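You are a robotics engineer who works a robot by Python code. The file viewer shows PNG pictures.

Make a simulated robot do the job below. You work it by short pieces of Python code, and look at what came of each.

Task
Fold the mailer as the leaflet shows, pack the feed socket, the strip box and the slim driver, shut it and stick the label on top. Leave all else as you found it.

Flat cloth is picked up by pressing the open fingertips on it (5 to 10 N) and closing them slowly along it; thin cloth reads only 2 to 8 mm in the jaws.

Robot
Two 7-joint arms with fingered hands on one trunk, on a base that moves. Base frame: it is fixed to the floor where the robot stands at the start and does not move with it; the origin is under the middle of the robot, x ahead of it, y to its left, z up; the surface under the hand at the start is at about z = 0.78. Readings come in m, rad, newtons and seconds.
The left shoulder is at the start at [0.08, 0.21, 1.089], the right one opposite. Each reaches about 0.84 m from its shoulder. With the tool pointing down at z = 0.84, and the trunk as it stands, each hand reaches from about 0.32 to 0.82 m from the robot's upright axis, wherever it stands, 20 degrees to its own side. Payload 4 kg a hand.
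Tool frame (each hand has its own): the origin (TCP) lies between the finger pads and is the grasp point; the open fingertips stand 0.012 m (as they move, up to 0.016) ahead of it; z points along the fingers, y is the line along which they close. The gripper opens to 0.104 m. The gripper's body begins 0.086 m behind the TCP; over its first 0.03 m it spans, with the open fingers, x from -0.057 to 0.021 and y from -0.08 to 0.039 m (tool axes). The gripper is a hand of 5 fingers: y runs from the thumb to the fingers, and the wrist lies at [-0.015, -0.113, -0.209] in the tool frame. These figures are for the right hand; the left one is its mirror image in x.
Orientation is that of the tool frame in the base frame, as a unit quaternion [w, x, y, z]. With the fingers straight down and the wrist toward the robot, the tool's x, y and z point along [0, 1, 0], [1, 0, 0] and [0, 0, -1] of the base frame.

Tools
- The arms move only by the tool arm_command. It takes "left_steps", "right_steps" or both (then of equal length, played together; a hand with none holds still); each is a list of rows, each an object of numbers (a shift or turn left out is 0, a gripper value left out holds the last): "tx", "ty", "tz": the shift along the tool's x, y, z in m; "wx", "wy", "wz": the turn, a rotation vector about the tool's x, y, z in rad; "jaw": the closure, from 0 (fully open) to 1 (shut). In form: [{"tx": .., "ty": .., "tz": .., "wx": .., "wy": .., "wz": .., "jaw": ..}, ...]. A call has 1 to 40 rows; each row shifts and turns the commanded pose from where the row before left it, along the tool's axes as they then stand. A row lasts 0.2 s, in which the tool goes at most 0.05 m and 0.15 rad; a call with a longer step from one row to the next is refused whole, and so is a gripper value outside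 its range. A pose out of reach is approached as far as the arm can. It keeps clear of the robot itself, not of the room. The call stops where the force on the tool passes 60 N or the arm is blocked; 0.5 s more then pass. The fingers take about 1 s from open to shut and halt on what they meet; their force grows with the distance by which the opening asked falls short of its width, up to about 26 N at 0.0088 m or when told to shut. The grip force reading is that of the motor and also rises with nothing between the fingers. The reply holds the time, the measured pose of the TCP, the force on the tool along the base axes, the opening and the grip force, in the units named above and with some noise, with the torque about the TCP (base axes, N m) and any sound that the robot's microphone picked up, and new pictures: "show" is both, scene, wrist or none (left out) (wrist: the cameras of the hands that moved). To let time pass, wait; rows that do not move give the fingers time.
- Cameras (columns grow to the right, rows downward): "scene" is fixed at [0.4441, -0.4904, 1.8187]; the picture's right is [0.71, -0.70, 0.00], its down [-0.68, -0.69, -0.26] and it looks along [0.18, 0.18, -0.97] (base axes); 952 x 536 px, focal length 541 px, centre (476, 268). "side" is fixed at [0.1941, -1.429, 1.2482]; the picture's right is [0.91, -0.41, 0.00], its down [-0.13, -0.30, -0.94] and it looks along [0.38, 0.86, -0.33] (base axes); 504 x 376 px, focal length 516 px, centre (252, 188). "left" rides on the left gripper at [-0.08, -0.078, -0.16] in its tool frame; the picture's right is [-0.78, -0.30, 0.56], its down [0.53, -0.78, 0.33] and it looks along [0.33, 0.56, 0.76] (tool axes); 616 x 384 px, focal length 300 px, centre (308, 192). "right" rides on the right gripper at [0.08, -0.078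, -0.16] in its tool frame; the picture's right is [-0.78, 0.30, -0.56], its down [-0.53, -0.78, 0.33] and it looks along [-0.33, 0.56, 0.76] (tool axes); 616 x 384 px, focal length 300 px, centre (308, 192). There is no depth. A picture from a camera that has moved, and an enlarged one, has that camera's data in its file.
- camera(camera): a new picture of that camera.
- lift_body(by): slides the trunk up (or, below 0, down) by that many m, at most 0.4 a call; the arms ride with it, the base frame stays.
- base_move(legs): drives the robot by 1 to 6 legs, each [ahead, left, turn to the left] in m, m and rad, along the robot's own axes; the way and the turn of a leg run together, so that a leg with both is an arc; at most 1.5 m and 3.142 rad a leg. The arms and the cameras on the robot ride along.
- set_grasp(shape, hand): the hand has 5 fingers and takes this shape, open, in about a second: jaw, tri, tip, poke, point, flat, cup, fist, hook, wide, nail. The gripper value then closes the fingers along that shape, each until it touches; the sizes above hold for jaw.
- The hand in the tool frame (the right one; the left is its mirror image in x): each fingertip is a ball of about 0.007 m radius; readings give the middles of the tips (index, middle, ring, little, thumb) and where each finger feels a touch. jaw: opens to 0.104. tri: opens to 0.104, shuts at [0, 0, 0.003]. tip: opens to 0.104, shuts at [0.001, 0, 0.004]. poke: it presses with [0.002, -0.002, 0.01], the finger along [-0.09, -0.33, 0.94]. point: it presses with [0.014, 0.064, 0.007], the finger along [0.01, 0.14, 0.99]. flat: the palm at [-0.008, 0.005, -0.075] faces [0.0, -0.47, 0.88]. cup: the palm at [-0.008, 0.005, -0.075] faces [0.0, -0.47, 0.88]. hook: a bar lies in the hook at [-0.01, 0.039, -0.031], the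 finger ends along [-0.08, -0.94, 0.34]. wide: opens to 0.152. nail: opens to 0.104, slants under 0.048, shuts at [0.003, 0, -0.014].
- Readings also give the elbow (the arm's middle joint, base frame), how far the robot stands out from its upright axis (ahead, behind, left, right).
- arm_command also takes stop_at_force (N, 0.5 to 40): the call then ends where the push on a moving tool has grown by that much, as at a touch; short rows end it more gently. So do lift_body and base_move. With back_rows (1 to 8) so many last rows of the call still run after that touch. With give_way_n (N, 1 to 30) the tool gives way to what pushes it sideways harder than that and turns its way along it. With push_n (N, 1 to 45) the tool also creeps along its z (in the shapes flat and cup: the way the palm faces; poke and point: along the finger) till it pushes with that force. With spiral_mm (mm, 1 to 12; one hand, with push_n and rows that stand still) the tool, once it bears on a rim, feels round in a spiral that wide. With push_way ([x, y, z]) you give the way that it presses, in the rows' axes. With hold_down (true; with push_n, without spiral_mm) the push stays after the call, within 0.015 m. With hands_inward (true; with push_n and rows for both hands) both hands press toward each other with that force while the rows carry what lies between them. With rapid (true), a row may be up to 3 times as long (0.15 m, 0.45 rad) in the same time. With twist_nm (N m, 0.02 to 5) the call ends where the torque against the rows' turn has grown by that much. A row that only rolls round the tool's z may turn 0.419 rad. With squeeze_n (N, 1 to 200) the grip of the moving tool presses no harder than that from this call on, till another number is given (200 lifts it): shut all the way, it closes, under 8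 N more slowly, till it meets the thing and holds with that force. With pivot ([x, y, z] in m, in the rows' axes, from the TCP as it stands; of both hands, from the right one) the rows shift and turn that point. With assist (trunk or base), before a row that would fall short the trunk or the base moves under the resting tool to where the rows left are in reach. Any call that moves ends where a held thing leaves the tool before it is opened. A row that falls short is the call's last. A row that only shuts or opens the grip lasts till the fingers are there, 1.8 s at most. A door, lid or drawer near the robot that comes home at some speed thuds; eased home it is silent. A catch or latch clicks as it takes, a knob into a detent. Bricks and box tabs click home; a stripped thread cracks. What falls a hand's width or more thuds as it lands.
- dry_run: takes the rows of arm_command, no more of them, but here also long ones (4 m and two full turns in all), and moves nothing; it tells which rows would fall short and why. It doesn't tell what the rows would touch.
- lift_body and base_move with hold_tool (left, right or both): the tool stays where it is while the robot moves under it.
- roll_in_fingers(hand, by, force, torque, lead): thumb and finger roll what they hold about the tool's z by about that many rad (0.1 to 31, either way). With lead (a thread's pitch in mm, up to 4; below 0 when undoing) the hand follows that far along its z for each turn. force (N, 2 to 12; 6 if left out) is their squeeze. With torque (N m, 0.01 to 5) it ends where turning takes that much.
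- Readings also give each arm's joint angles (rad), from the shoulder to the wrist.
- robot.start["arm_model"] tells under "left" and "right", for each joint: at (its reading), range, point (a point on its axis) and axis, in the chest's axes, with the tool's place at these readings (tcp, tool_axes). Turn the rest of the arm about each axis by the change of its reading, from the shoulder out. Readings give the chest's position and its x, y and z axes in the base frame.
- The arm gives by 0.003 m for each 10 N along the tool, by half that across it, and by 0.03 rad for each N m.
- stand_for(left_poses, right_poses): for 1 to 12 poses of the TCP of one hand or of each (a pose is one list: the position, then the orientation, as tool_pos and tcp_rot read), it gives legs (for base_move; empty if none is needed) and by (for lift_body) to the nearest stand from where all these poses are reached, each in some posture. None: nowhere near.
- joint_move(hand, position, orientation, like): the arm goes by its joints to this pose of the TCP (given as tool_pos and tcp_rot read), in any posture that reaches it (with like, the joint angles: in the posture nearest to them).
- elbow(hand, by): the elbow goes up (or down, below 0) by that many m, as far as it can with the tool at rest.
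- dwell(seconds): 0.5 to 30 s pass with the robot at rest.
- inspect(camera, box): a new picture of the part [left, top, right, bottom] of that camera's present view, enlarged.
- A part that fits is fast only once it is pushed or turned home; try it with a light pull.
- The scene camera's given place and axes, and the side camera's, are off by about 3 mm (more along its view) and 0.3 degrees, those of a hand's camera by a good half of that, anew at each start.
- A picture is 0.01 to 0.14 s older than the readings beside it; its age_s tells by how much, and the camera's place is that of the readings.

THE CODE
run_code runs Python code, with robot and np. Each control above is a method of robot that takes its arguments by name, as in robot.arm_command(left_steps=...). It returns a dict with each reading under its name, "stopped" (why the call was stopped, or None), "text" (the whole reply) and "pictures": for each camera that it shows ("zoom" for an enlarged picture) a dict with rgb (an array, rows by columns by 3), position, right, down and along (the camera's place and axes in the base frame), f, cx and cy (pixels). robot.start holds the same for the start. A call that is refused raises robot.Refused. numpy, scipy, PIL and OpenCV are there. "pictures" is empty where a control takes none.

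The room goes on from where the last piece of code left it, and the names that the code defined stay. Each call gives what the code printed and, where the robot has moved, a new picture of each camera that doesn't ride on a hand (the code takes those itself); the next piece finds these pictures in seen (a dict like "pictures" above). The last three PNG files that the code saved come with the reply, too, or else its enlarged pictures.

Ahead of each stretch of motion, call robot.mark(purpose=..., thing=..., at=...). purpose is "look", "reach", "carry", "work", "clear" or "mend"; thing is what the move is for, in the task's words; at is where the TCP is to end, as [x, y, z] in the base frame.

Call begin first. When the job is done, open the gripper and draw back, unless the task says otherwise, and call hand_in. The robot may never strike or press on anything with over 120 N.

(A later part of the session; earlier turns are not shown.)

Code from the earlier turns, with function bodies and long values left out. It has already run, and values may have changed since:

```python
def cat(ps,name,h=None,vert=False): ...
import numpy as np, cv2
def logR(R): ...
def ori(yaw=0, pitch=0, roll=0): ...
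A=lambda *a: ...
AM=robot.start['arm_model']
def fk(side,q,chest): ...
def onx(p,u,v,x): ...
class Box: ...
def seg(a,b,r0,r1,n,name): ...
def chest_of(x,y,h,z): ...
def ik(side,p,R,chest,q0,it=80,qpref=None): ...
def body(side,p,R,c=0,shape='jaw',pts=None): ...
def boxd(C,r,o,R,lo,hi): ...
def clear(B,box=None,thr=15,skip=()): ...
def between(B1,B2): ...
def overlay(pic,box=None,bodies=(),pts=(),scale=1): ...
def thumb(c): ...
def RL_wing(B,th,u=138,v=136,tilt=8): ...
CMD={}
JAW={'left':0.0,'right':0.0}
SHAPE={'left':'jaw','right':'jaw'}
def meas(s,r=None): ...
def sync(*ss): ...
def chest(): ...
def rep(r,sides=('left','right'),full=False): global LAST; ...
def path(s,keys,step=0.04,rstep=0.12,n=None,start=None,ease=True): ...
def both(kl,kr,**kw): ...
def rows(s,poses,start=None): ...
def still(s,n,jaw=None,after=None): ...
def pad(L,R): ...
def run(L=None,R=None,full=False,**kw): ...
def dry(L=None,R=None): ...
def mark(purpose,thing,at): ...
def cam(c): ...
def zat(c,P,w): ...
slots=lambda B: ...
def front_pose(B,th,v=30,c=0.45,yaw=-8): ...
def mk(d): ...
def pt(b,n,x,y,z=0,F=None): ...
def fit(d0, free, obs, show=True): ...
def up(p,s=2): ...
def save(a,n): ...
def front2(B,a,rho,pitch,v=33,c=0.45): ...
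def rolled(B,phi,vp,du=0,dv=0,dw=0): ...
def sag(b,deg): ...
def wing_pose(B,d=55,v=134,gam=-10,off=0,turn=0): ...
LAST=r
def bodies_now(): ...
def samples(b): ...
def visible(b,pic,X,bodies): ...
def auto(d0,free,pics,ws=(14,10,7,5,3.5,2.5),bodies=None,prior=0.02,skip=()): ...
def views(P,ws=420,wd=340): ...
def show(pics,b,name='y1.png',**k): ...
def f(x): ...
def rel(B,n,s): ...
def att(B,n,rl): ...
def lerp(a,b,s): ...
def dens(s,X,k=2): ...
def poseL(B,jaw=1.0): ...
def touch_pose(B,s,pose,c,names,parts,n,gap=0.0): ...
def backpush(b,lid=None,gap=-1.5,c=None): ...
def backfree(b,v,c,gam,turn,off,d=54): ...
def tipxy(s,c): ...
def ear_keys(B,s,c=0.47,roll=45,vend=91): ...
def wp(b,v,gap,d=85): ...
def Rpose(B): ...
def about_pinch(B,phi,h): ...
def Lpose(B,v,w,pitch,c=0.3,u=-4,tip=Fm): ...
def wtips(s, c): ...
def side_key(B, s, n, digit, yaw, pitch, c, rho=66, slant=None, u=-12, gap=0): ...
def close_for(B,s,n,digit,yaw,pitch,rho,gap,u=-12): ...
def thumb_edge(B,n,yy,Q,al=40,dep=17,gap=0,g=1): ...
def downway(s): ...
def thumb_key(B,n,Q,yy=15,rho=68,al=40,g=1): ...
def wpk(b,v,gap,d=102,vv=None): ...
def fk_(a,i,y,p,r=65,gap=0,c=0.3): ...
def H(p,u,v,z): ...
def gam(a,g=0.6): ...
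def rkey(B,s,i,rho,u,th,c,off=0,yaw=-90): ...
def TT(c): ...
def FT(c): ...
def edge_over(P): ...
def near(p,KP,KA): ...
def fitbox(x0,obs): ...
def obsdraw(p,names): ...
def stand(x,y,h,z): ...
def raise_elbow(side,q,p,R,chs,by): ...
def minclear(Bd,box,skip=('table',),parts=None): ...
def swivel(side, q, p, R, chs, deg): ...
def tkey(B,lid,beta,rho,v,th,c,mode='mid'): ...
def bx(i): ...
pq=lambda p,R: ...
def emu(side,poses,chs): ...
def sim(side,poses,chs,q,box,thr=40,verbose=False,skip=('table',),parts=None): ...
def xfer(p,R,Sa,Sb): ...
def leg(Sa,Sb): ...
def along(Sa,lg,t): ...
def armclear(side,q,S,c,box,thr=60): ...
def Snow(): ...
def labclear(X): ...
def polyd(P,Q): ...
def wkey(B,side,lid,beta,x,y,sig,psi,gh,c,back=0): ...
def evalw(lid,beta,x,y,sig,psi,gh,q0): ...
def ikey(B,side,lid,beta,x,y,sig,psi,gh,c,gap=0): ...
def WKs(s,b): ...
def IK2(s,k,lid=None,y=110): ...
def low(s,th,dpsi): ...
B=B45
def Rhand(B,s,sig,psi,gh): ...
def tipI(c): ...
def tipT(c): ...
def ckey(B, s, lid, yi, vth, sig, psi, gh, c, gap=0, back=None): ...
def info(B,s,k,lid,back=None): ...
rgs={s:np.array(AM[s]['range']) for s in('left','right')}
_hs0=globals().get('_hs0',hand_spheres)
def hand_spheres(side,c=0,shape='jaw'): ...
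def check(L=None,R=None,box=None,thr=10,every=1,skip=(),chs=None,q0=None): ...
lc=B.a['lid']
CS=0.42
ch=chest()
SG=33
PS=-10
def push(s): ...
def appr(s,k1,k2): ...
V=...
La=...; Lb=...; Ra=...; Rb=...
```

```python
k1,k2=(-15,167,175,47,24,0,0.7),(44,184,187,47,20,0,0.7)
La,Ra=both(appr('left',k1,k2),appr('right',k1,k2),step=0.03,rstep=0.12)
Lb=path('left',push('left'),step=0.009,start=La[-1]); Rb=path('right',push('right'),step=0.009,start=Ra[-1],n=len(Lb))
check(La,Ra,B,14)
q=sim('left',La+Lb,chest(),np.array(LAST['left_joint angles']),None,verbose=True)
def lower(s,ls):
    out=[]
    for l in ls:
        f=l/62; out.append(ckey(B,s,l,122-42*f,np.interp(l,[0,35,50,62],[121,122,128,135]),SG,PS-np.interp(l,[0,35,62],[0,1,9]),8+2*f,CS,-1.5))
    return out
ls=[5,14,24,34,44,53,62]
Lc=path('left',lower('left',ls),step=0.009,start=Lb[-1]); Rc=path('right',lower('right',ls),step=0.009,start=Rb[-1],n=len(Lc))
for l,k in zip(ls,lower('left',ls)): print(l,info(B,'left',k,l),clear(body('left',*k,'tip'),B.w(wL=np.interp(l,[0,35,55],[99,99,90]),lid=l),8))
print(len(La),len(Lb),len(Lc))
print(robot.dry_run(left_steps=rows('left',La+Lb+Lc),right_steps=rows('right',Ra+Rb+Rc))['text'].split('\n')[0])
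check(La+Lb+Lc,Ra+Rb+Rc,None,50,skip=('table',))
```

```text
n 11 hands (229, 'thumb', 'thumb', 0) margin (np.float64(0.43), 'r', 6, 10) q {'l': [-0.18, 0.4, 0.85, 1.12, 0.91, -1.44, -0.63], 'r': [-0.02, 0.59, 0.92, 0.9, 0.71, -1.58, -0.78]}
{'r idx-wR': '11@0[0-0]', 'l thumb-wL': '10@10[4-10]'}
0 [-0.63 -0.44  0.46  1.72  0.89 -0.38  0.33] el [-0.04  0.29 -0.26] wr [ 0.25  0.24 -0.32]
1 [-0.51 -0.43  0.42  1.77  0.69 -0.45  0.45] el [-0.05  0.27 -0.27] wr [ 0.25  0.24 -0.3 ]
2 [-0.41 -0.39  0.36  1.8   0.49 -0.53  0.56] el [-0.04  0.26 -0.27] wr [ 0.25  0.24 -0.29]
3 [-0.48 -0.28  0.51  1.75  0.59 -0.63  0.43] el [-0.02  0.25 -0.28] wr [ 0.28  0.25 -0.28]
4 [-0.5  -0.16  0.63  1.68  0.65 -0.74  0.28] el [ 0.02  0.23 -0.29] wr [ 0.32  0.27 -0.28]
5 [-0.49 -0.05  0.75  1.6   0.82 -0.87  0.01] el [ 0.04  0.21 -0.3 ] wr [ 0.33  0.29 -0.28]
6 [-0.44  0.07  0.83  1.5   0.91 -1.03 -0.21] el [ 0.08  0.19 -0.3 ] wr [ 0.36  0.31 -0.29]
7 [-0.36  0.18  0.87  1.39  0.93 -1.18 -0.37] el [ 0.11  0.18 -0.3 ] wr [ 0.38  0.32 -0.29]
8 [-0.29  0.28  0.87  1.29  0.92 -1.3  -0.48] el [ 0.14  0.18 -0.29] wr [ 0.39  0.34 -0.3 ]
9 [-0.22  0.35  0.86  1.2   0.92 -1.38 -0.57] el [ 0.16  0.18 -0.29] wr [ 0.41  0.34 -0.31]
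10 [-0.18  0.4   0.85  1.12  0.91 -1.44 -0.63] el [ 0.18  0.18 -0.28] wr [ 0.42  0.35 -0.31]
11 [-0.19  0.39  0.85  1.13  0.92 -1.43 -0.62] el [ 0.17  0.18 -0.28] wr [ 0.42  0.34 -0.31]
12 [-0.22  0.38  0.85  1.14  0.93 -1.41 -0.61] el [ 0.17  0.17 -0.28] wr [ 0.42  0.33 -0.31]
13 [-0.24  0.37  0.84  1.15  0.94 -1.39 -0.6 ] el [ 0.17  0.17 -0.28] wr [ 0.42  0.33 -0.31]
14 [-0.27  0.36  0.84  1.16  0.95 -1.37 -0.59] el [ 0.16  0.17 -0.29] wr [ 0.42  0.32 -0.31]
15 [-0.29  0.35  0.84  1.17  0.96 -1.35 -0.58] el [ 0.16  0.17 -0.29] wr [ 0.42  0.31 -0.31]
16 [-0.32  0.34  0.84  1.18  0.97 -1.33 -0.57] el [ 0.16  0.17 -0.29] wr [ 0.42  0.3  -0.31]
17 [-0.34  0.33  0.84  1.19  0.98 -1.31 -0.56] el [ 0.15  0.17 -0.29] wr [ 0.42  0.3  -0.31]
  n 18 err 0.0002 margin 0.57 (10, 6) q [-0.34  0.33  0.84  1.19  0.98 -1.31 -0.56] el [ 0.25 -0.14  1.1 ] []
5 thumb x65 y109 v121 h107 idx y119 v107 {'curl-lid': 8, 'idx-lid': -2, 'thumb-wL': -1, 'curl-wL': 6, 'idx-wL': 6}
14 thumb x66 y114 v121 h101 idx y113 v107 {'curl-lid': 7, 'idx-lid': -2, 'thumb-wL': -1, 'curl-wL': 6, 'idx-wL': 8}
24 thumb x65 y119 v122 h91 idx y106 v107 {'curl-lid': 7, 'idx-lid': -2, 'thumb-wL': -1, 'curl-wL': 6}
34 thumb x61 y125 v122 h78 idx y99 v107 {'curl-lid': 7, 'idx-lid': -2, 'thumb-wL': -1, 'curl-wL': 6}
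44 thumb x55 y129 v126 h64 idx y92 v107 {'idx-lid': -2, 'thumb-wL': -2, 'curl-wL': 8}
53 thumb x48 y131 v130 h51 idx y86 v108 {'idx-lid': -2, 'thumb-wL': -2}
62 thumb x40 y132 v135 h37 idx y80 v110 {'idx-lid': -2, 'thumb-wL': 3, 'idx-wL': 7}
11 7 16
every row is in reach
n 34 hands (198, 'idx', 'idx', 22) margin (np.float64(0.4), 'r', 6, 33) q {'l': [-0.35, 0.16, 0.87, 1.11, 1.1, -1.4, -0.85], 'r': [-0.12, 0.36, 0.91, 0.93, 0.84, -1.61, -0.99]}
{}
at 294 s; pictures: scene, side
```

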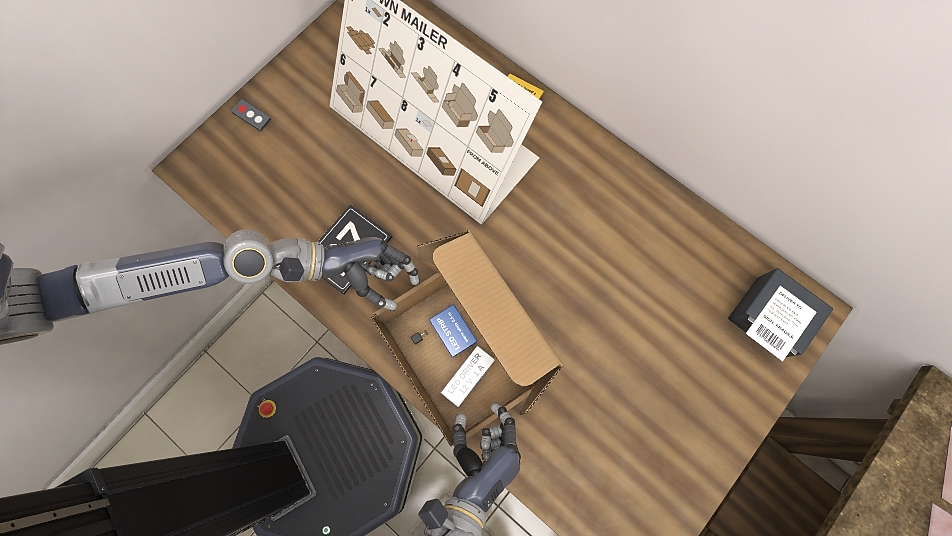

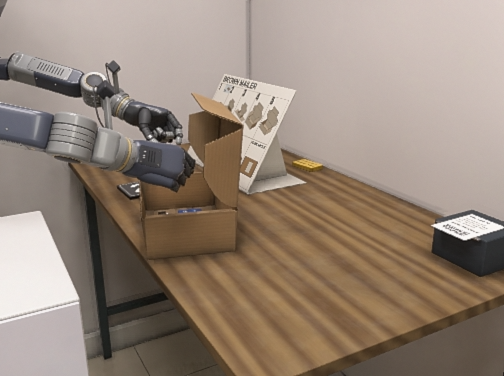

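```python
CS=0.51; PS=-11
def appr(s,k1,k2):
    g=1 if s=='left' else -1
    return [(B.W(k1[0],g*k1[1],k1[2]),Rhand(B,s,k1[3],k1[4],k1[5]),k1[6]),(B.W(k2[0],g*k2[1],k2[2]),Rhand(B,s,k2[3],k2[4],k2[5]),k2[6]),(B.W(78,g*176,198),Rhand(B,s,39,2,5),0.58),ckey(B,s,lc,122,160,SG,PS,8,CS,8)]
La,Ra=both(appr('left',k1,k2),appr('right',k1,k2),step=0.03,rstep=0.12)
Lb=path('left',push('left'),step=0.009,start=La[-1]); Rb=path('right',push('right'),step=0.009,start=Ra[-1],n=len(Lb))
check(La,Ra,B,14); check(Lb[-1:],Rb[-1:],B.w(wL=99,wR=99),10,q0={'left':A(-0.34,0.33,0.84,1.19,0.98,-1.31,-0.56),'right':A(-0.1,0.5,0.9,0.9,0.7,-1.5,-0.7)}); print(info(B,'left',Lb[-1],lc))
t=robot.dry_run(left_steps=rows('left',La+Lb),right_steps=rows('right',Ra+Rb))['text'].split('\n')[0]; print(t)
if t.startswith('every'):
    mark('mend','mailer lid wings',Rb[-1][0])
    r=run(La+Lb,Ra+Rb,full=True)
    pics=views(A(0.53,-0.40,0.92),400,260)
    d=dict(B.d); d.update(wL=97,wR=99)
    B46=auto(d,['x','y','yaw','front','lid','tuck','wL','wR'],pics,skip=('eBL','eBR','eFL','eFR')); show(pics,B46,'y1.png')
    def tipsinfo(b):
        for s in('left','right'):
            p,R=meas(s); tips=np.array(LAST[s+'_fingertips'])@R.T+p
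            Rf,o=b.frames()['lid']; l=((tips-o)@Rf*1000).round(1); print('  ',s[0],'lid frame (y,v,n): idx',l[0],'thumb',l[4],'| box idx',b.L(tips[0]).round(1),'thumb',b.L(tips[4]).round(1))
    tipsinfo(B46)
```

```text
n 11 hands (230, 'thumb', 'thumb', 0) margin (np.float64(0.44), 'r', 6, 10) q {'l': [-0.18, 0.41, 0.83, 1.1, 0.9, -1.43, -0.63], 'r': [-0.03, 0.6, 0.9, 0.88, 0.7, -1.57, -0.78]}
{'r idx-wR': '11@0[0-0]', 'l thumb-wL': '6@10[4-10]', 'r thumb-wR': '12@10[10-10]'}
n 1 hands (200, 'idx', 'idx', 0) margin (np.float64(0.5), 'r', 6, 0) q {'l': [-0.31, 0.36, 0.83, 1.16, 0.95, -1.33, -0.58], 'r': [-0.17, 0.53, 0.9, 0.98, 0.78, -1.51, -0.71]}
{'l curl-lid': '8@0[0-0]', 'l idx-lid': '4@0[0-0]', 'l thumb-wL': '-4@0[0-0]', 'l curl-wL': '7@0[0-0]', 'r curl-lid': '8@0[0-0]', 'r idx-lid': '3@0[0-0]', 'r thumb-wR': '-4@0[0-0]', 'r curl-wR': '7@0[0-0]'}
thumb x49 y107 v121 h110 idx y122 v108
every row is in reach
t 297.9 stopped None ["left joints allow a turn about the tool's z of: [1.047, -2.793]", "right joints allow a turn about the tool's z of: [2.618, -0.698]"]
  l [ 0.6006 -0.2957  0.9872] dev [-0.2  0.6 -0.9] [-0.1  0.1 -0.3] F [0.0, 1.5, -0.2] w 0.0509 g 0.1 el [ 0.25 -0.14  1.1 ] {'left_touch': [None, None, None, None, [-0.0037, -0.0361, 0.0108]]}
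    q [-0.272, 0.333, 0.763, 1.178, 0.99, -1.328, -0.564] tips [[0.0003, 0.0324, 0.0039], [0.0093, -0.0036, -0.0469], [0.0243, -0.0067, -0.0551], [0.0372, -0.0076, -0.0623], [-0.0001, -0.033, 0.0023]] T [-0.01, -0.03, -0.07]
  r [ 0.5545 -0.5267  0.9892] dev [-0.4 -0.8  1.1] [ 0.1 -0.1  0. ] F [0.1, -0.8, 0.4] w 0.0501 g 0.1 el [ 0.22 -0.48  1.12] {'right_touch': [None, None, None, None, [0.003, -0.0367, 0.0101]]}
    q [-0.175, 0.513, 0.901, 1.007, 0.799, -1.522, -0.709] tips [[0.0001, 0.0316, 0.004], [-0.0088, -0.0048, -0.0469], [-0.0252, -0.0068, -0.056], [-0.0357, -0.0084, -0.0623], [-0.0014, -0.033, 0.0026]] T [0.01, 0.01, 0.06]
{'x': 0.49, 'y': -0.3934, 'yaw': -11.0, 'front': 88.5, 'back': 85, 'eBL': 91.3, 'eFL': 94.0, 'eBR': 91.5, 'eFR': 88.4, 'sL': 90.8, 'z': 0, 'rol': 0, 'pitch': 0, 'iL': 180.2, 'wL': 100.3, 'sR': 90.5, 'iR': 180.5, 'lid': 0.1, 'tuck': 72.0, 'wR': 102.0} inl 0.91 n 527
   l lid frame (y,v,n): idx [120.8 107.5 -16.1] thumb [107.8 121.7  46.4] | box idx [121.1 107.5 206.7] thumb [ 57.7 121.7 199. ]
   r lid frame (y,v,n): idx [ 122.9 -109.3  -14. ] thumb [ 108.2 -123.3   47.3] | box idx [ 119.2 -109.3  208.9] thumb [  56.8 -123.3  199.5]
at 298 s; pictures: scene, side, y1.png
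```

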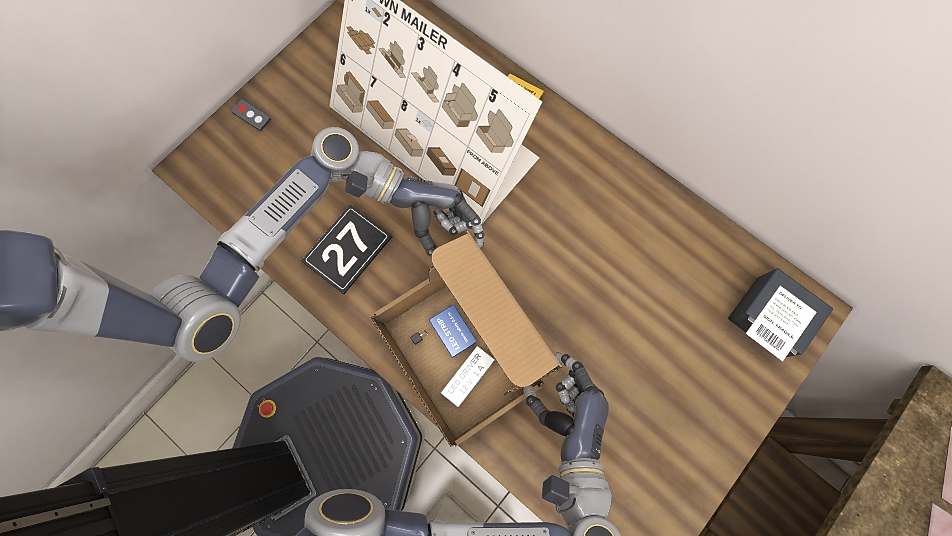

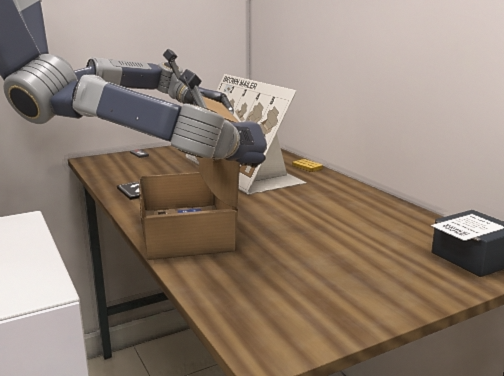

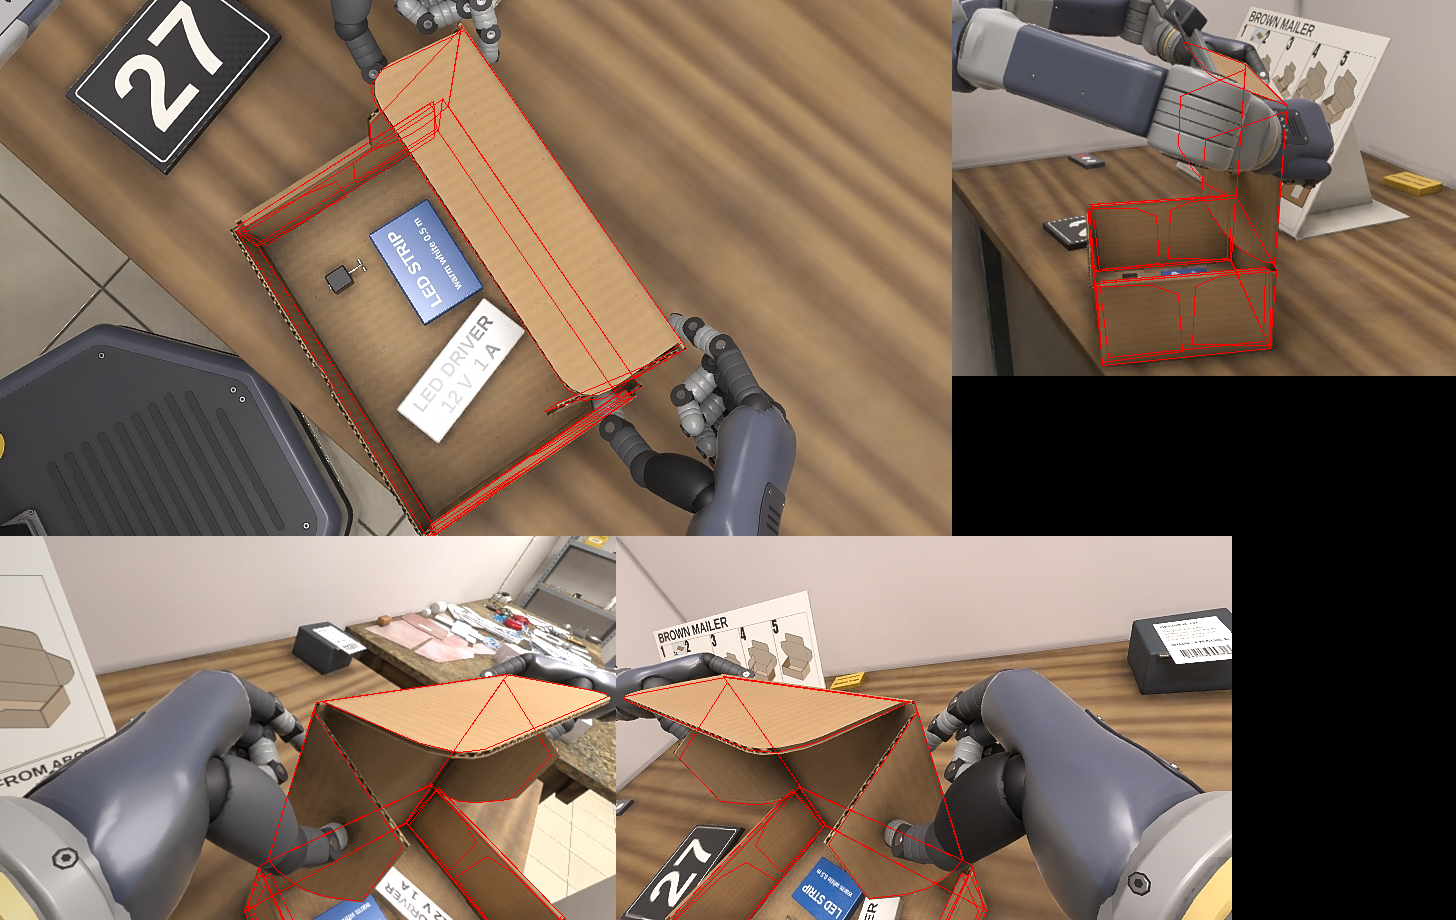

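```python
B=B46
def lower(s,ls):
    out=[]
    for l in ls:
        f=l/62; out.append(ckey(B,s,l,122-42*f,np.interp(l,[0,35,50,62],[121,122.5,129,135]),SG,PS-np.interp(l,[0,35,62],[0,1,10]),8+2*f,CS,-1.5))
    return out
Lc=path('left',lower('left',[5,14,24,33]),step=0.009); Rc=path('right',lower('right',[5,14,24,33]),step=0.009,n=len(Lc))
mark('work','mailer lid',Rc[-1][0])
r=run(Lc,Rc,full=True)
pics=views(A(0.50,-0.40,0.90),400,260)
d=dict(B.d); d.update(lid=29)
B47=auto(d,['x','y','yaw','back','lid','tuck','wL','wR'],pics,skip=('eBL','eBR','eFL','eFR')); show(pics,B47,'y1.png'); tipsinfo(B47)
```

```text
t 300.6 stopped None ["left joints allow a turn about the tool's z of: [1.396, -2.269]", "right joints allow a turn about the tool's z of: [3.142, -1.047]"]
  l [ 0.5347 -0.2804  0.9586] dev [-1.3  1.8 -0.6] [ 0.1 -0.3  0. ] F [3.0, -0.5, 1.7] w 0.0524 g 0.0 el [ 0.19 -0.1   1.09] {'left_touch': [[-0.0003, 0.0285, 0.0058], None, None, None, [-0.0028, -0.0367, 0.0103]]}
    q [-0.382, 0.082, 0.761, 1.306, 1.194, -1.248, -0.628] tips [[-0.0004, 0.0331, 0.0037], [0.0093, -0.0036, -0.0469], [0.0243, -0.0067, -0.0551], [0.0372, -0.0076, -0.0623], [-0.0008, -0.0328, 0.0037]] T [0.01, -0.03, -0.04]
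  r [ 0.4903 -0.5149  0.9604] dev [-0.7 -1.2  1.2] [ 0.1 -0.2  0.1] F [-0.5, -0.6, 1.5] w 0.0522 g 0.0 el [ 0.17 -0.47  1.1 ] {'right_touch': [[-0.0001, 0.0272, 0.0066], None, None, None, [0.0037, -0.0365, 0.0108]]}
    q [-0.286, 0.319, 0.981, 1.14, 0.929, -1.553, -0.771] tips [[0.0002, 0.0322, 0.0037], [-0.0088, -0.0048, -0.0469], [-0.0252, -0.0068, -0.056], [-0.0357, -0.0084, -0.0623], [0.0001, -0.0336, 0.003]] T [0.04, 0.0, 0.04]
{'x': 0.4813, 'y': -0.3914, 'yaw': -10.8, 'front': 88.5, 'back': 94.1, 'eBL': 91.3, 'eFL': 94.0, 'eBR': 91.5, 'eFR': 88.4, 'sL': 90.8, 'z': 0, 'rol': 0, 'pitch': 0, 'iL': 180.2, 'wL': 98.0, 'sR': 90.5, 'iR': 180.5, 'lid': 10.9, 'tuck': 77.6, 'wR': 98.9} inl 0.95 n 455
   l lid frame (y,v,n): idx [ 93.2 108.8  -6.8] thumb [ 99.9 122.5  57.3] | box idx [ 63.2 108.8 179.5] thumb [ -0.5 122.5 169.5]
   r lid frame (y,v,n): idx [  94.7 -109.9   -6.8] thumb [ 101.5 -124.    57.1] | box idx [  62.7 -109.9  181. ] thumb [  -0.8 -124.   171. ]
at 301 s; pictures: scene, side, y1.png
```

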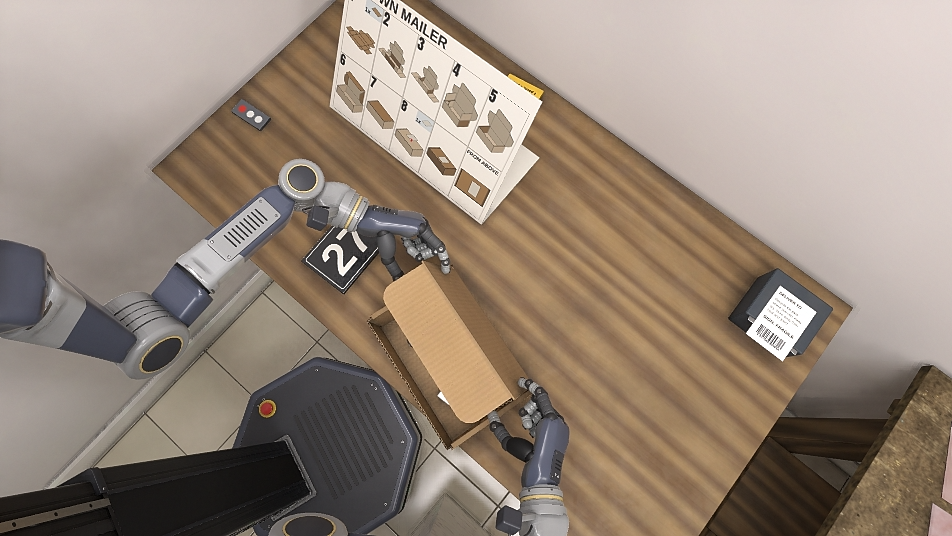

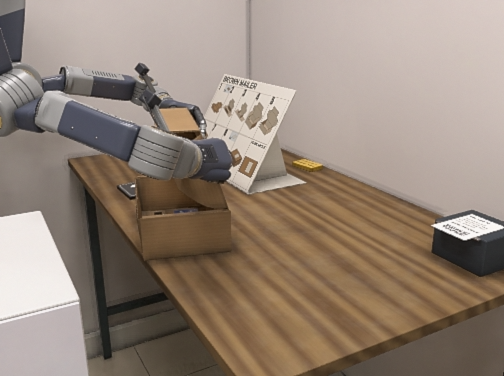

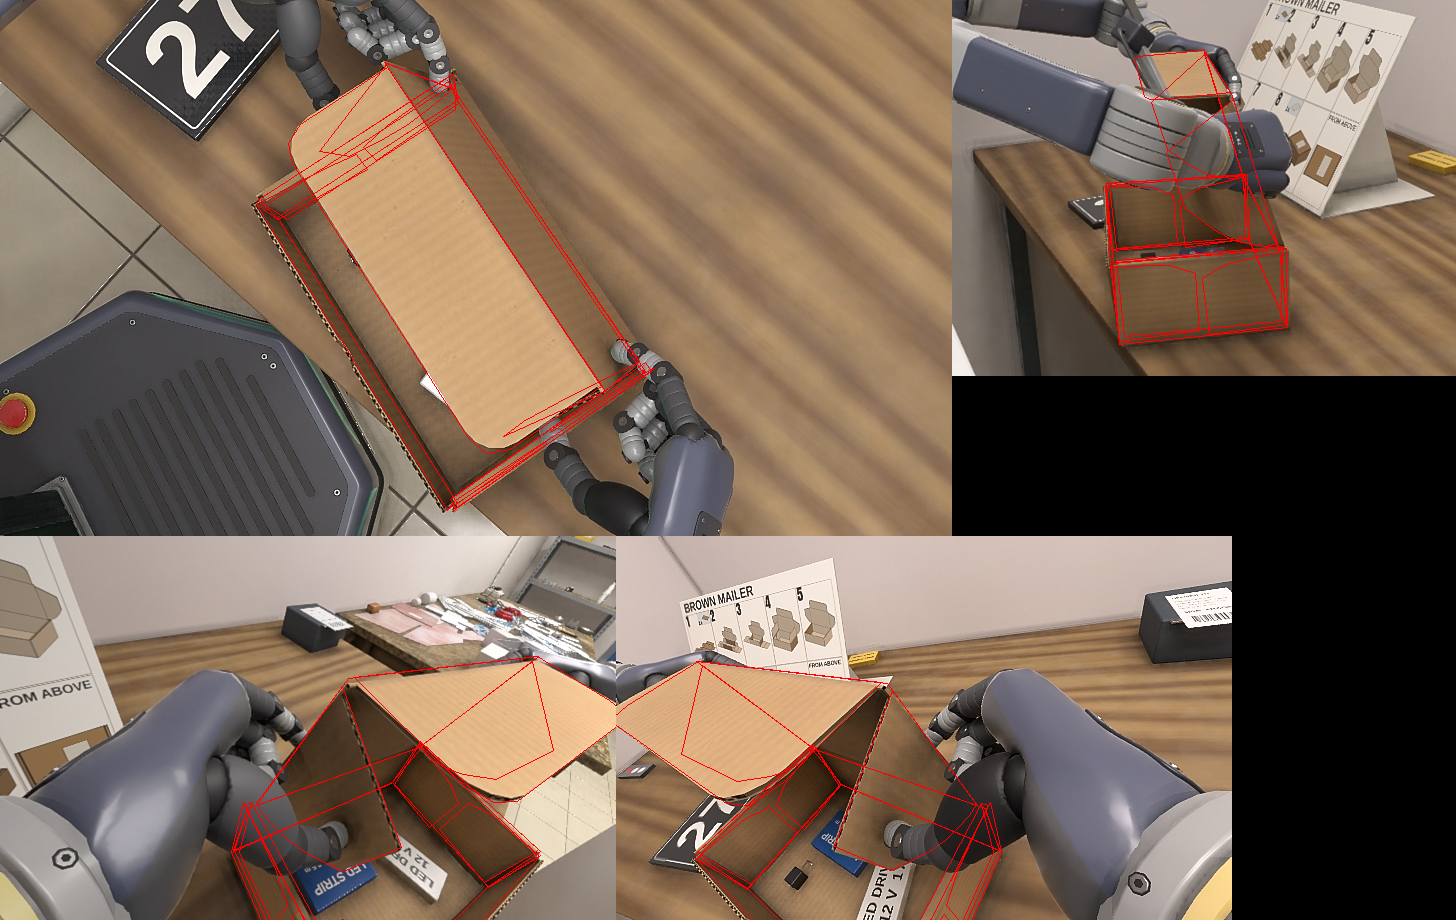

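```python
z=[zat('scene',B47.W(60,-125,110),130),zat('side',B47.W(10,-125,60),130),zat('left',B47.W(60,-125,100),170),zat('right',B47.W(60,125,100),170)]
d=dict(B47.d); d.update(back=91,lid=15,tuck=73)
B48=auto(d,['x','y','yaw','front','back','lid','tuck','wL','wR','pitch','z'],pics+z,ws=(7,5,3.5,2.5),skip=('eBL','eBR','eFL','eFR')); tipsinfo(B48)
show([dict(p,rgb=gam(p['rgb'],0.7)) for p in z],None,'y1.png'); show(z,B48,'y2.png')
r=robot.dwell(seconds=0.5) if False else None
```

```text
{'x': 0.4813, 'y': -0.3903, 'yaw': -10.5, 'front': 89.2, 'back': 93.3, 'eBL': 91.3, 'eFL': 94.0, 'eBR': 91.5, 'eFR': 88.4, 'sL': 90.8, 'z': -0.0036, 'rol': 0, 'pitch': -0.8, 'iL': 180.2, 'wL': 100.9, 'sR': 90.5, 'iR': 180.5, 'lid': 10.8, 'tuck': 74.1, 'wR': 100.3} inl 0.92 n 639
   l lid frame (y,v,n): idx [ 95.3 107.4  -8. ] thumb [101.9 121.4  56. ] | box idx [ 66.5 107.4 182.2] thumb [  2.8 121.4 173.1]
   r lid frame (y,v,n): idx [  97.1 -111.3   -6.9] thumb [ 103.8 -125.1   57.1] | box idx [  64.9 -111.3  183.7] thumb [   1.2 -125.1  174.6]
at 301 s; pictures: y1.png, y2.png
```

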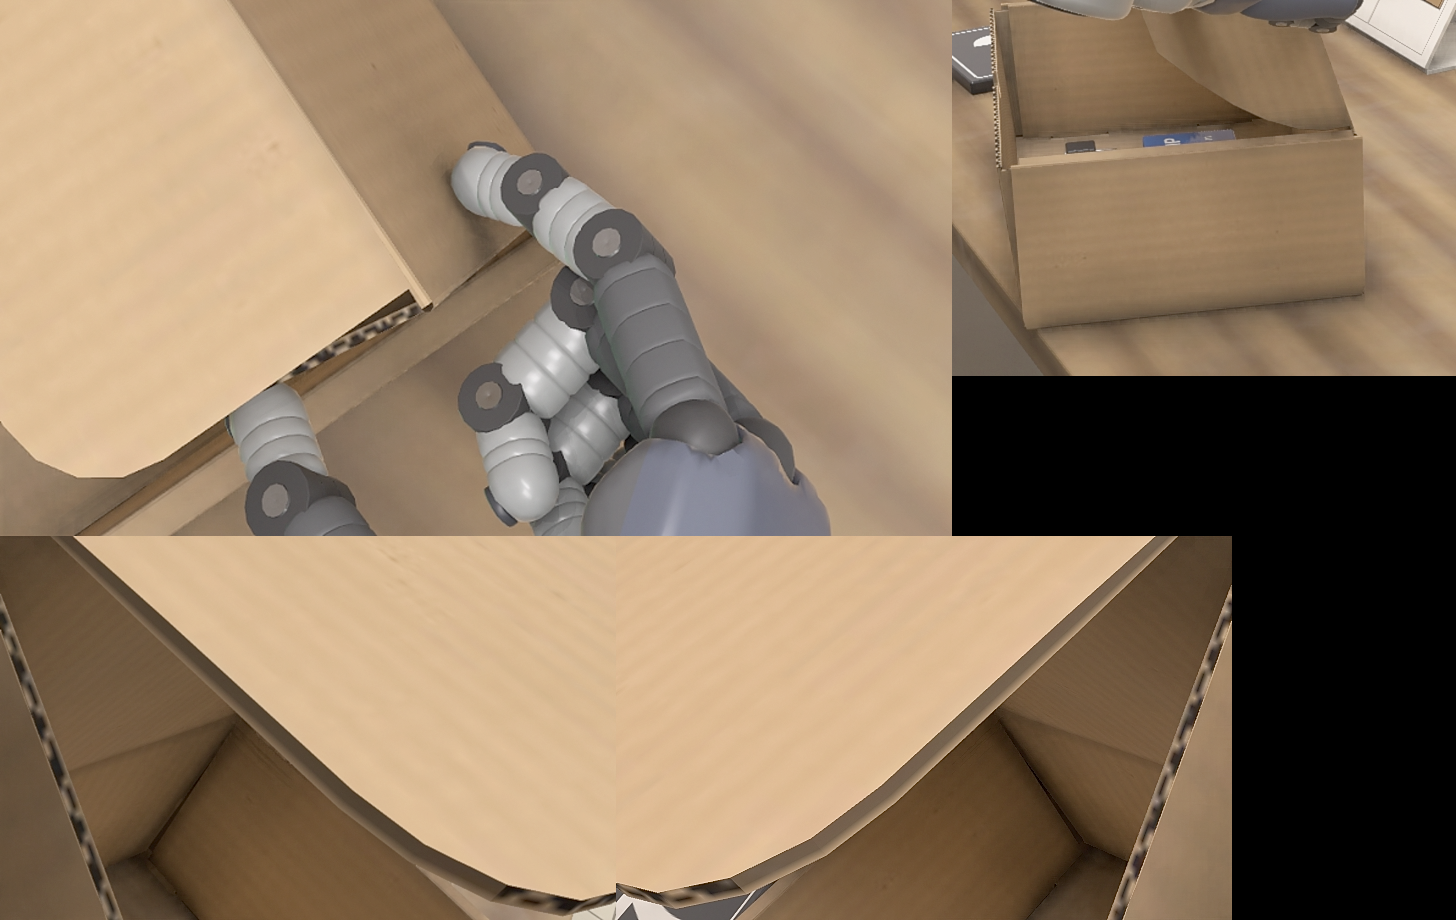

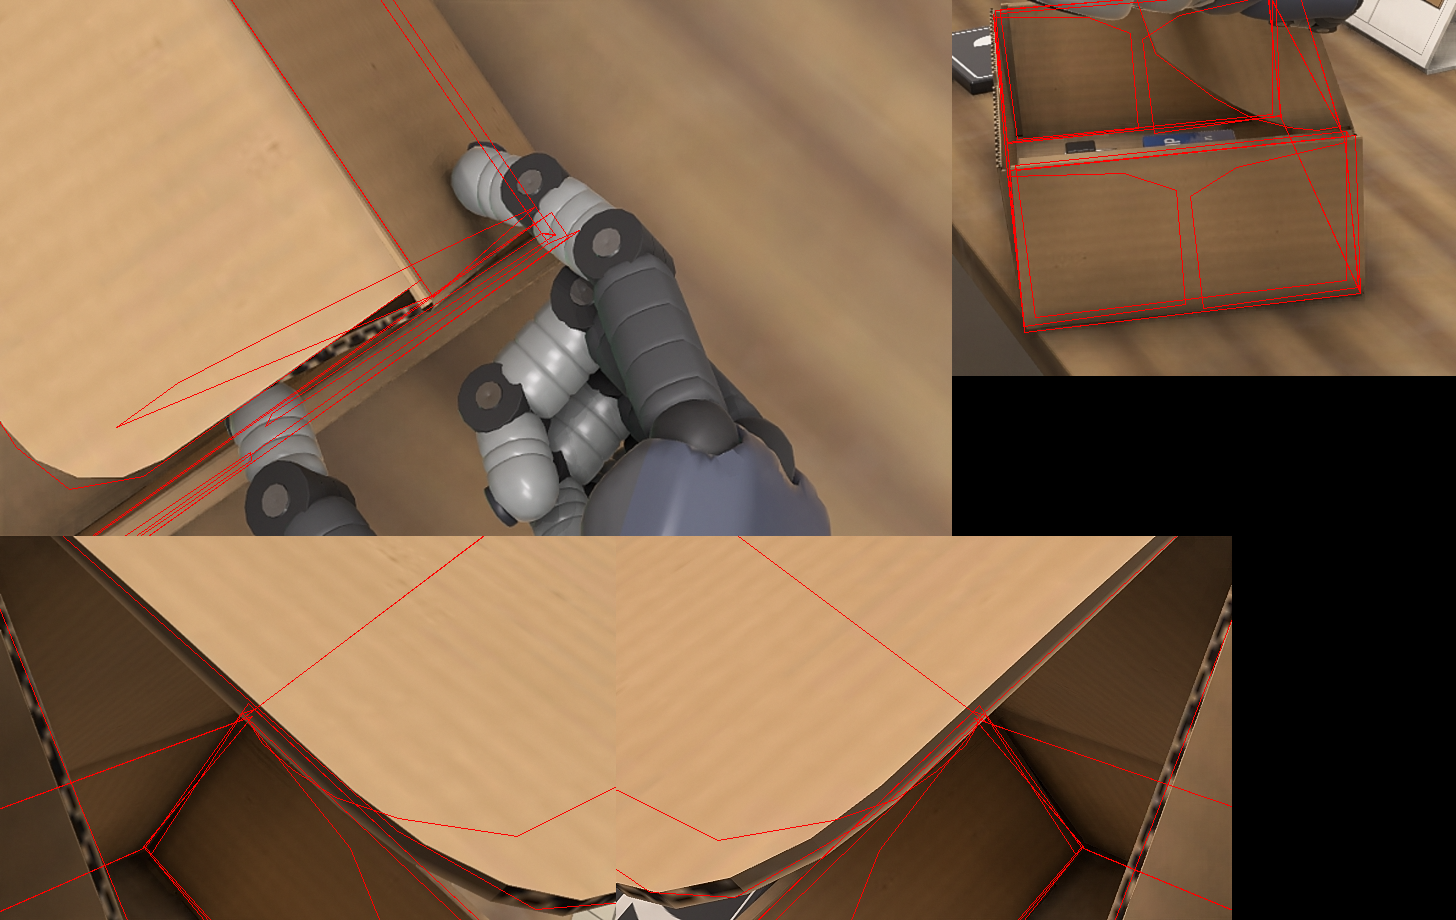

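```python
r=rep(robot.dwell(seconds=0.6))
for s in('left','right'):
    p,R=meas(s); F=np.array(r[s+'_mean force']); print(s,'F box',(B48.R.T@F).round(2),'T',r[s+'_wrist_torque'])
z=[zat('side',B48.W(60,-125,92),60),zat('left',B48.W(30,122,92),200),zat('scene',B48.W(80,125,92),90),zat('right',B48.W(30,-122,92),200)]
cat([np.hstack([up(gam(z[0]['rgb'],0.7),2)[:536,:952],gam(z[2]['rgb'],0.7)]),],'y1.png')
show([dict(p,rgb=gam(p['rgb'],0.6)) for p in (z[1],z[3])],None,'y2.png')
```

```text
t 301.2 stopped None 
  l [ 0.5344 -0.2805  0.9583] dev [-1.6  1.7 -0.9] [ 0.2 -0.2 -0. ] F [1.6, 0.3, 1.3] w 0.0514 g 0.1 el [ 0.19 -0.1   1.09] {'left_mean force': [1.26, 0.28, 1.35], 'left_touch': [[0.0002, 0.027, 0.005], None, None, None, [-0.0027, -0.0358, 0.0106]]}
  r [ 0.4905 -0.5145  0.9604] dev [-0.5 -0.8  1.2] [ 0.1 -0.2  0.1] F [-0.4, -0.4, 0.6] w 0.0514 g 0.0 el [ 0.17 -0.47  1.1 ] {'right_mean force': [0.09, -1.07, 0.86], 'right_touch': [[-0.0002, 0.0273, 0.0046], None, None, None, [0.0041, -0.0372, 0.0113]]}
left F box [1.21 0.5  1.33] T [-0.06, -0.02, -0.04]
right F box [ 0.3  -1.04  0.86] T [0.01, 0.02, 0.03]
at 301 s; pictures: scene, side, y1.png, y2.png
```

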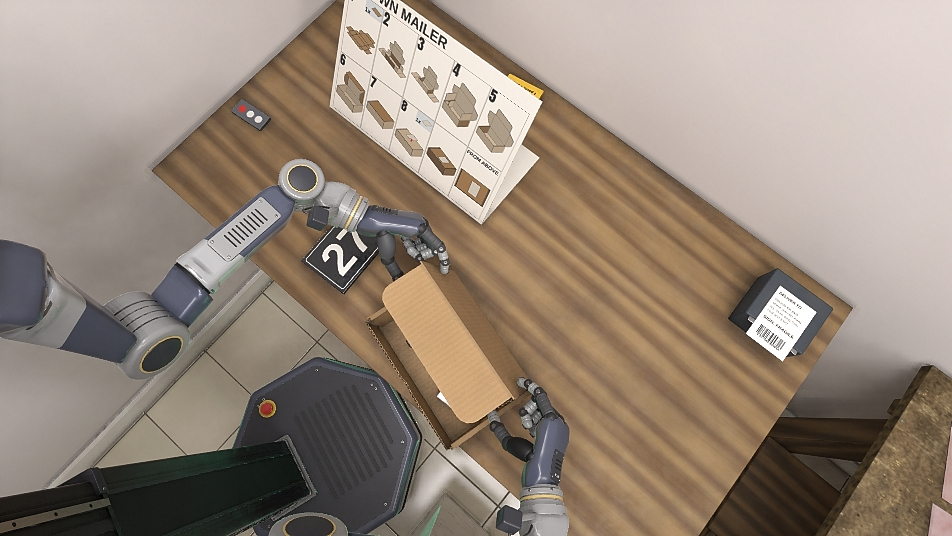

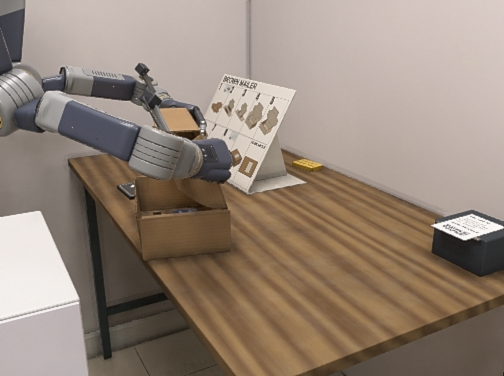

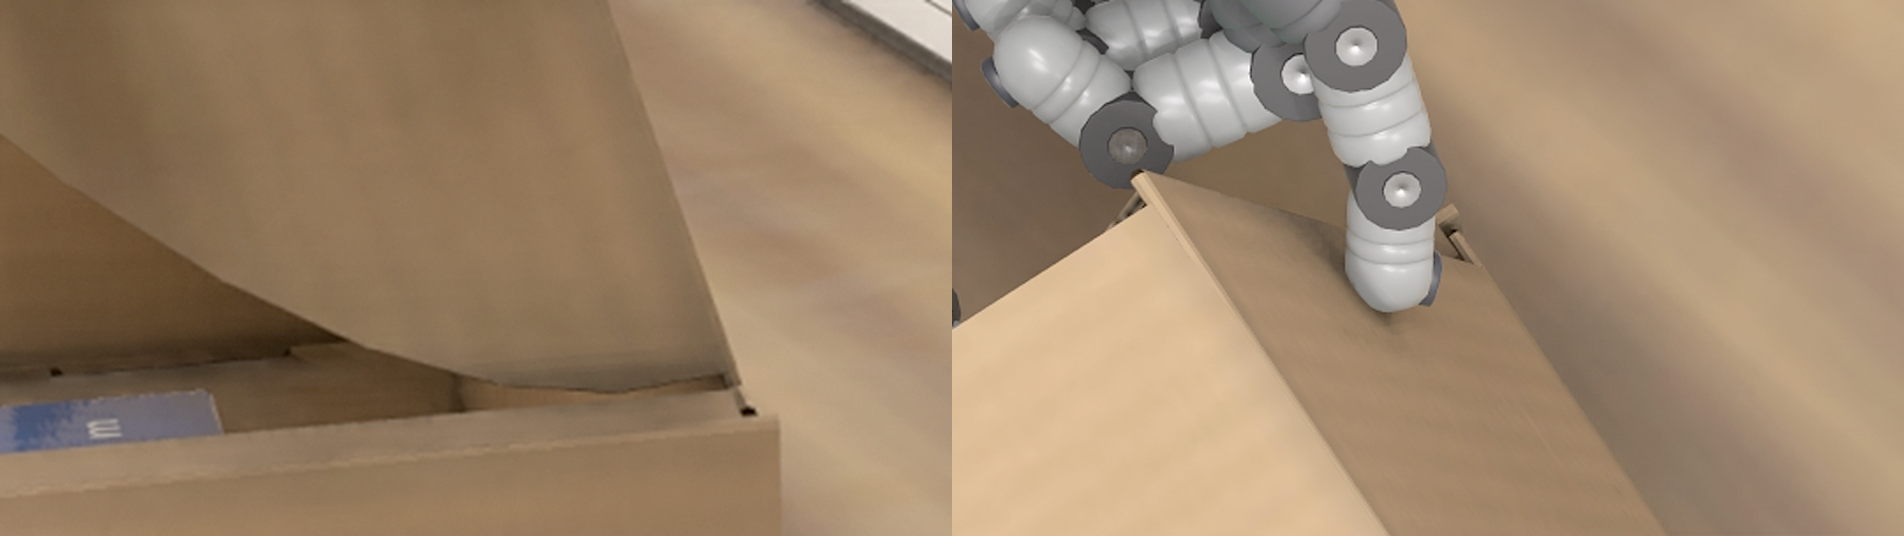

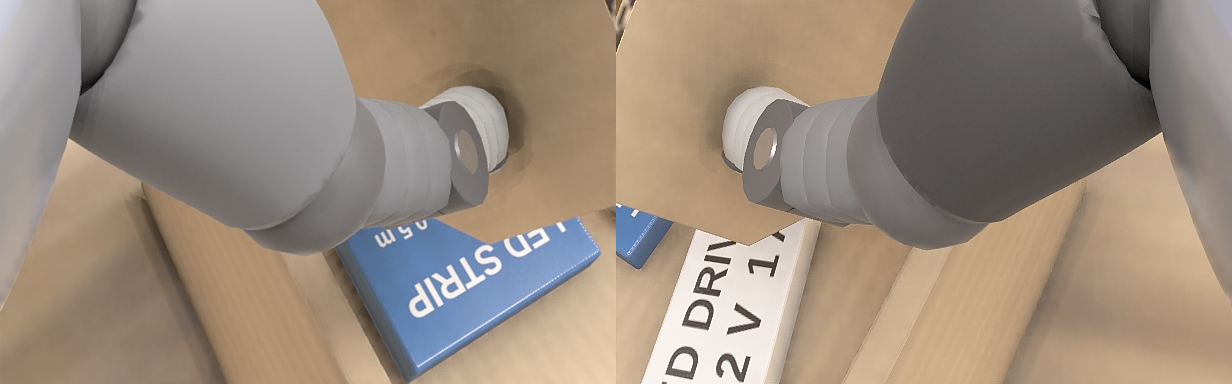

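```python
pics=views(A(0.50,-0.40,0.90),400,260)
d=dict(B47.d); d.update(back=92,lid=13,tuck=74)
B=B49=auto(d,['x','y','yaw','front','lid','tuck','wL','wR'],pics,ws=(7,5,3.5,2.5),skip=('eBL','eBR','eFL','eFR')); tipsinfo(B)
for s in('left','right'): print(s,'cmd',info(B,s,(*CMD[s],JAW[s]),B.a['lid']),'n',((CMD[s][0]+CMD[s][1]@tipI(CS)-B.frames()['lid'][1])@B.frames()['lid'][0]*1000).round(1))
def lowk(s,phi):
    r_=np.interp(phi,[15,35,57],[96,88,78]); gh=np.interp(phi,[15,33,42,57],[9,27,27,20])
    return ckey(B,s,phi-2,r_,np.interp(phi,[15,38,48,57],[122.5,123,129,135]),SG,PS-np.interp(phi,[15,38,57],[1,1,10]),gh,CS,-3.5)
ph=[20,26,33,40]
for p_ in ph+[48,57]:
    k=lowk('left',p_); print(p_,B.L(k[0]+k[1]@tipI(CS)).round(0),info(B,'left',k,p_-2),clear(body('left',*k,'tip'),B.w(wL=np.interp(p_,[0,38,52],[99,99,90]),lid=p_-2),10))
Lc=path('left',[lowk('left',p_) for p_ in ph],step=0.008,rstep=0.06); Rc=path('right',[lowk('right',p_) for p_ in ph],step=0.008,rstep=0.06,n=len(Lc))
check(Lc,Rc,None,50,skip=('table',)); print(robot.dry_run(left_steps=rows('left',Lc),right_steps=rows('right',Rc))['text'].split('\n')[0])
```

```text
{'x': 0.4802, 'y': -0.3912, 'yaw': -10.6, 'front': 88.1, 'back': 92, 'eBL': 91.3, 'eFL': 94.0, 'eBR': 91.5, 'eFR': 88.4, 'sL': 90.8, 'z': 0, 'rol': 0, 'pitch': 0, 'iL': 180.2, 'wL': 97.7, 'sR': 90.5, 'iR': 180.5, 'lid': 14.1, 'tuck': 75.3, 'wR': 100.3} inl 0.92 n 462
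   l lid frame (y,v,n): idx [ 93.7 110.2  -6. ] thumb [101.2 123.1  57.8] | box idx [ 63.7 110.2 179.6] thumb [  0.3 123.1 169.2]
   r lid frame (y,v,n): idx [  94.4 -109.2   -5.8] thumb [ 103.1 -123.5   57.5] | box idx [  63.3 -109.2  180.3] thumb [ 1.000e-01 -1.235e+02  1.710e+02]
left cmd thumb x56 y101 v122 h81 idx y93 v107 n [ 92.9 107.2  -7.9]
right cmd thumb x57 y102 v123 h81 idx y93 v109 n [  93.3 -108.7   -6.4]
20 [ 57. 108. 178.] thumb x58 y101 v123 h74 idx y94 v108 {'curl-lid': 8, 'idx-lid': -4, 'thumb-wL': -1, 'curl-wL': 7, 'idx-wL': 6}
26 [ 49. 108. 173.] thumb x58 y99 v123 h62 idx y92 v108 {'curl-lid': 8, 'idx-lid': -4, 'thumb-wL': -1, 'curl-wL': 7, 'idx-wL': 6}
33 [ 41. 108. 166.] thumb x58 y96 v123 h48 idx y89 v108 {'curl-lid': 8, 'idx-lid': -4, 'thumb-wL': -1, 'curl-wL': 7, 'idx-wL': 6}
40 [ 33. 109. 157.] thumb x56 y101 v124 h40 idx y86 v109 {'curl-lid': 9, 'idx-lid': -4, 'thumb-wL': -1, 'curl-wL': 8, 'idx-wL': 6}
48 [ 27. 109. 147.] thumb x51 y108 v129 h33 idx y82 v109 {'idx-lid': -4, 'thumb-wL': -1, 'curl-wL': 10, 'idx-wL': 7}
57 [ 22. 111. 135.] thumb x43 y115 v135 h26 idx y78 v111 {'idx-lid': -4, 'thumb-wL': 3, 'idx-wL': 5}
n 8 hands (201, 'idx', 'idx', 0) margin (np.float64(0.47), 'r', 6, 0) q {'l': [-0.43, -0.06, 0.73, 1.19, 1.58, -1.15, -1.17], 'r': [-0.29, 0.22, 1.01, 1.02, 1.17, -1.53, -1.22]}
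{'r fore-cab': '48@7[7-7]'}
every row is in reach
at 301 s; pictures: scene, side, 949_zoom.png, 951_zoom.png
```

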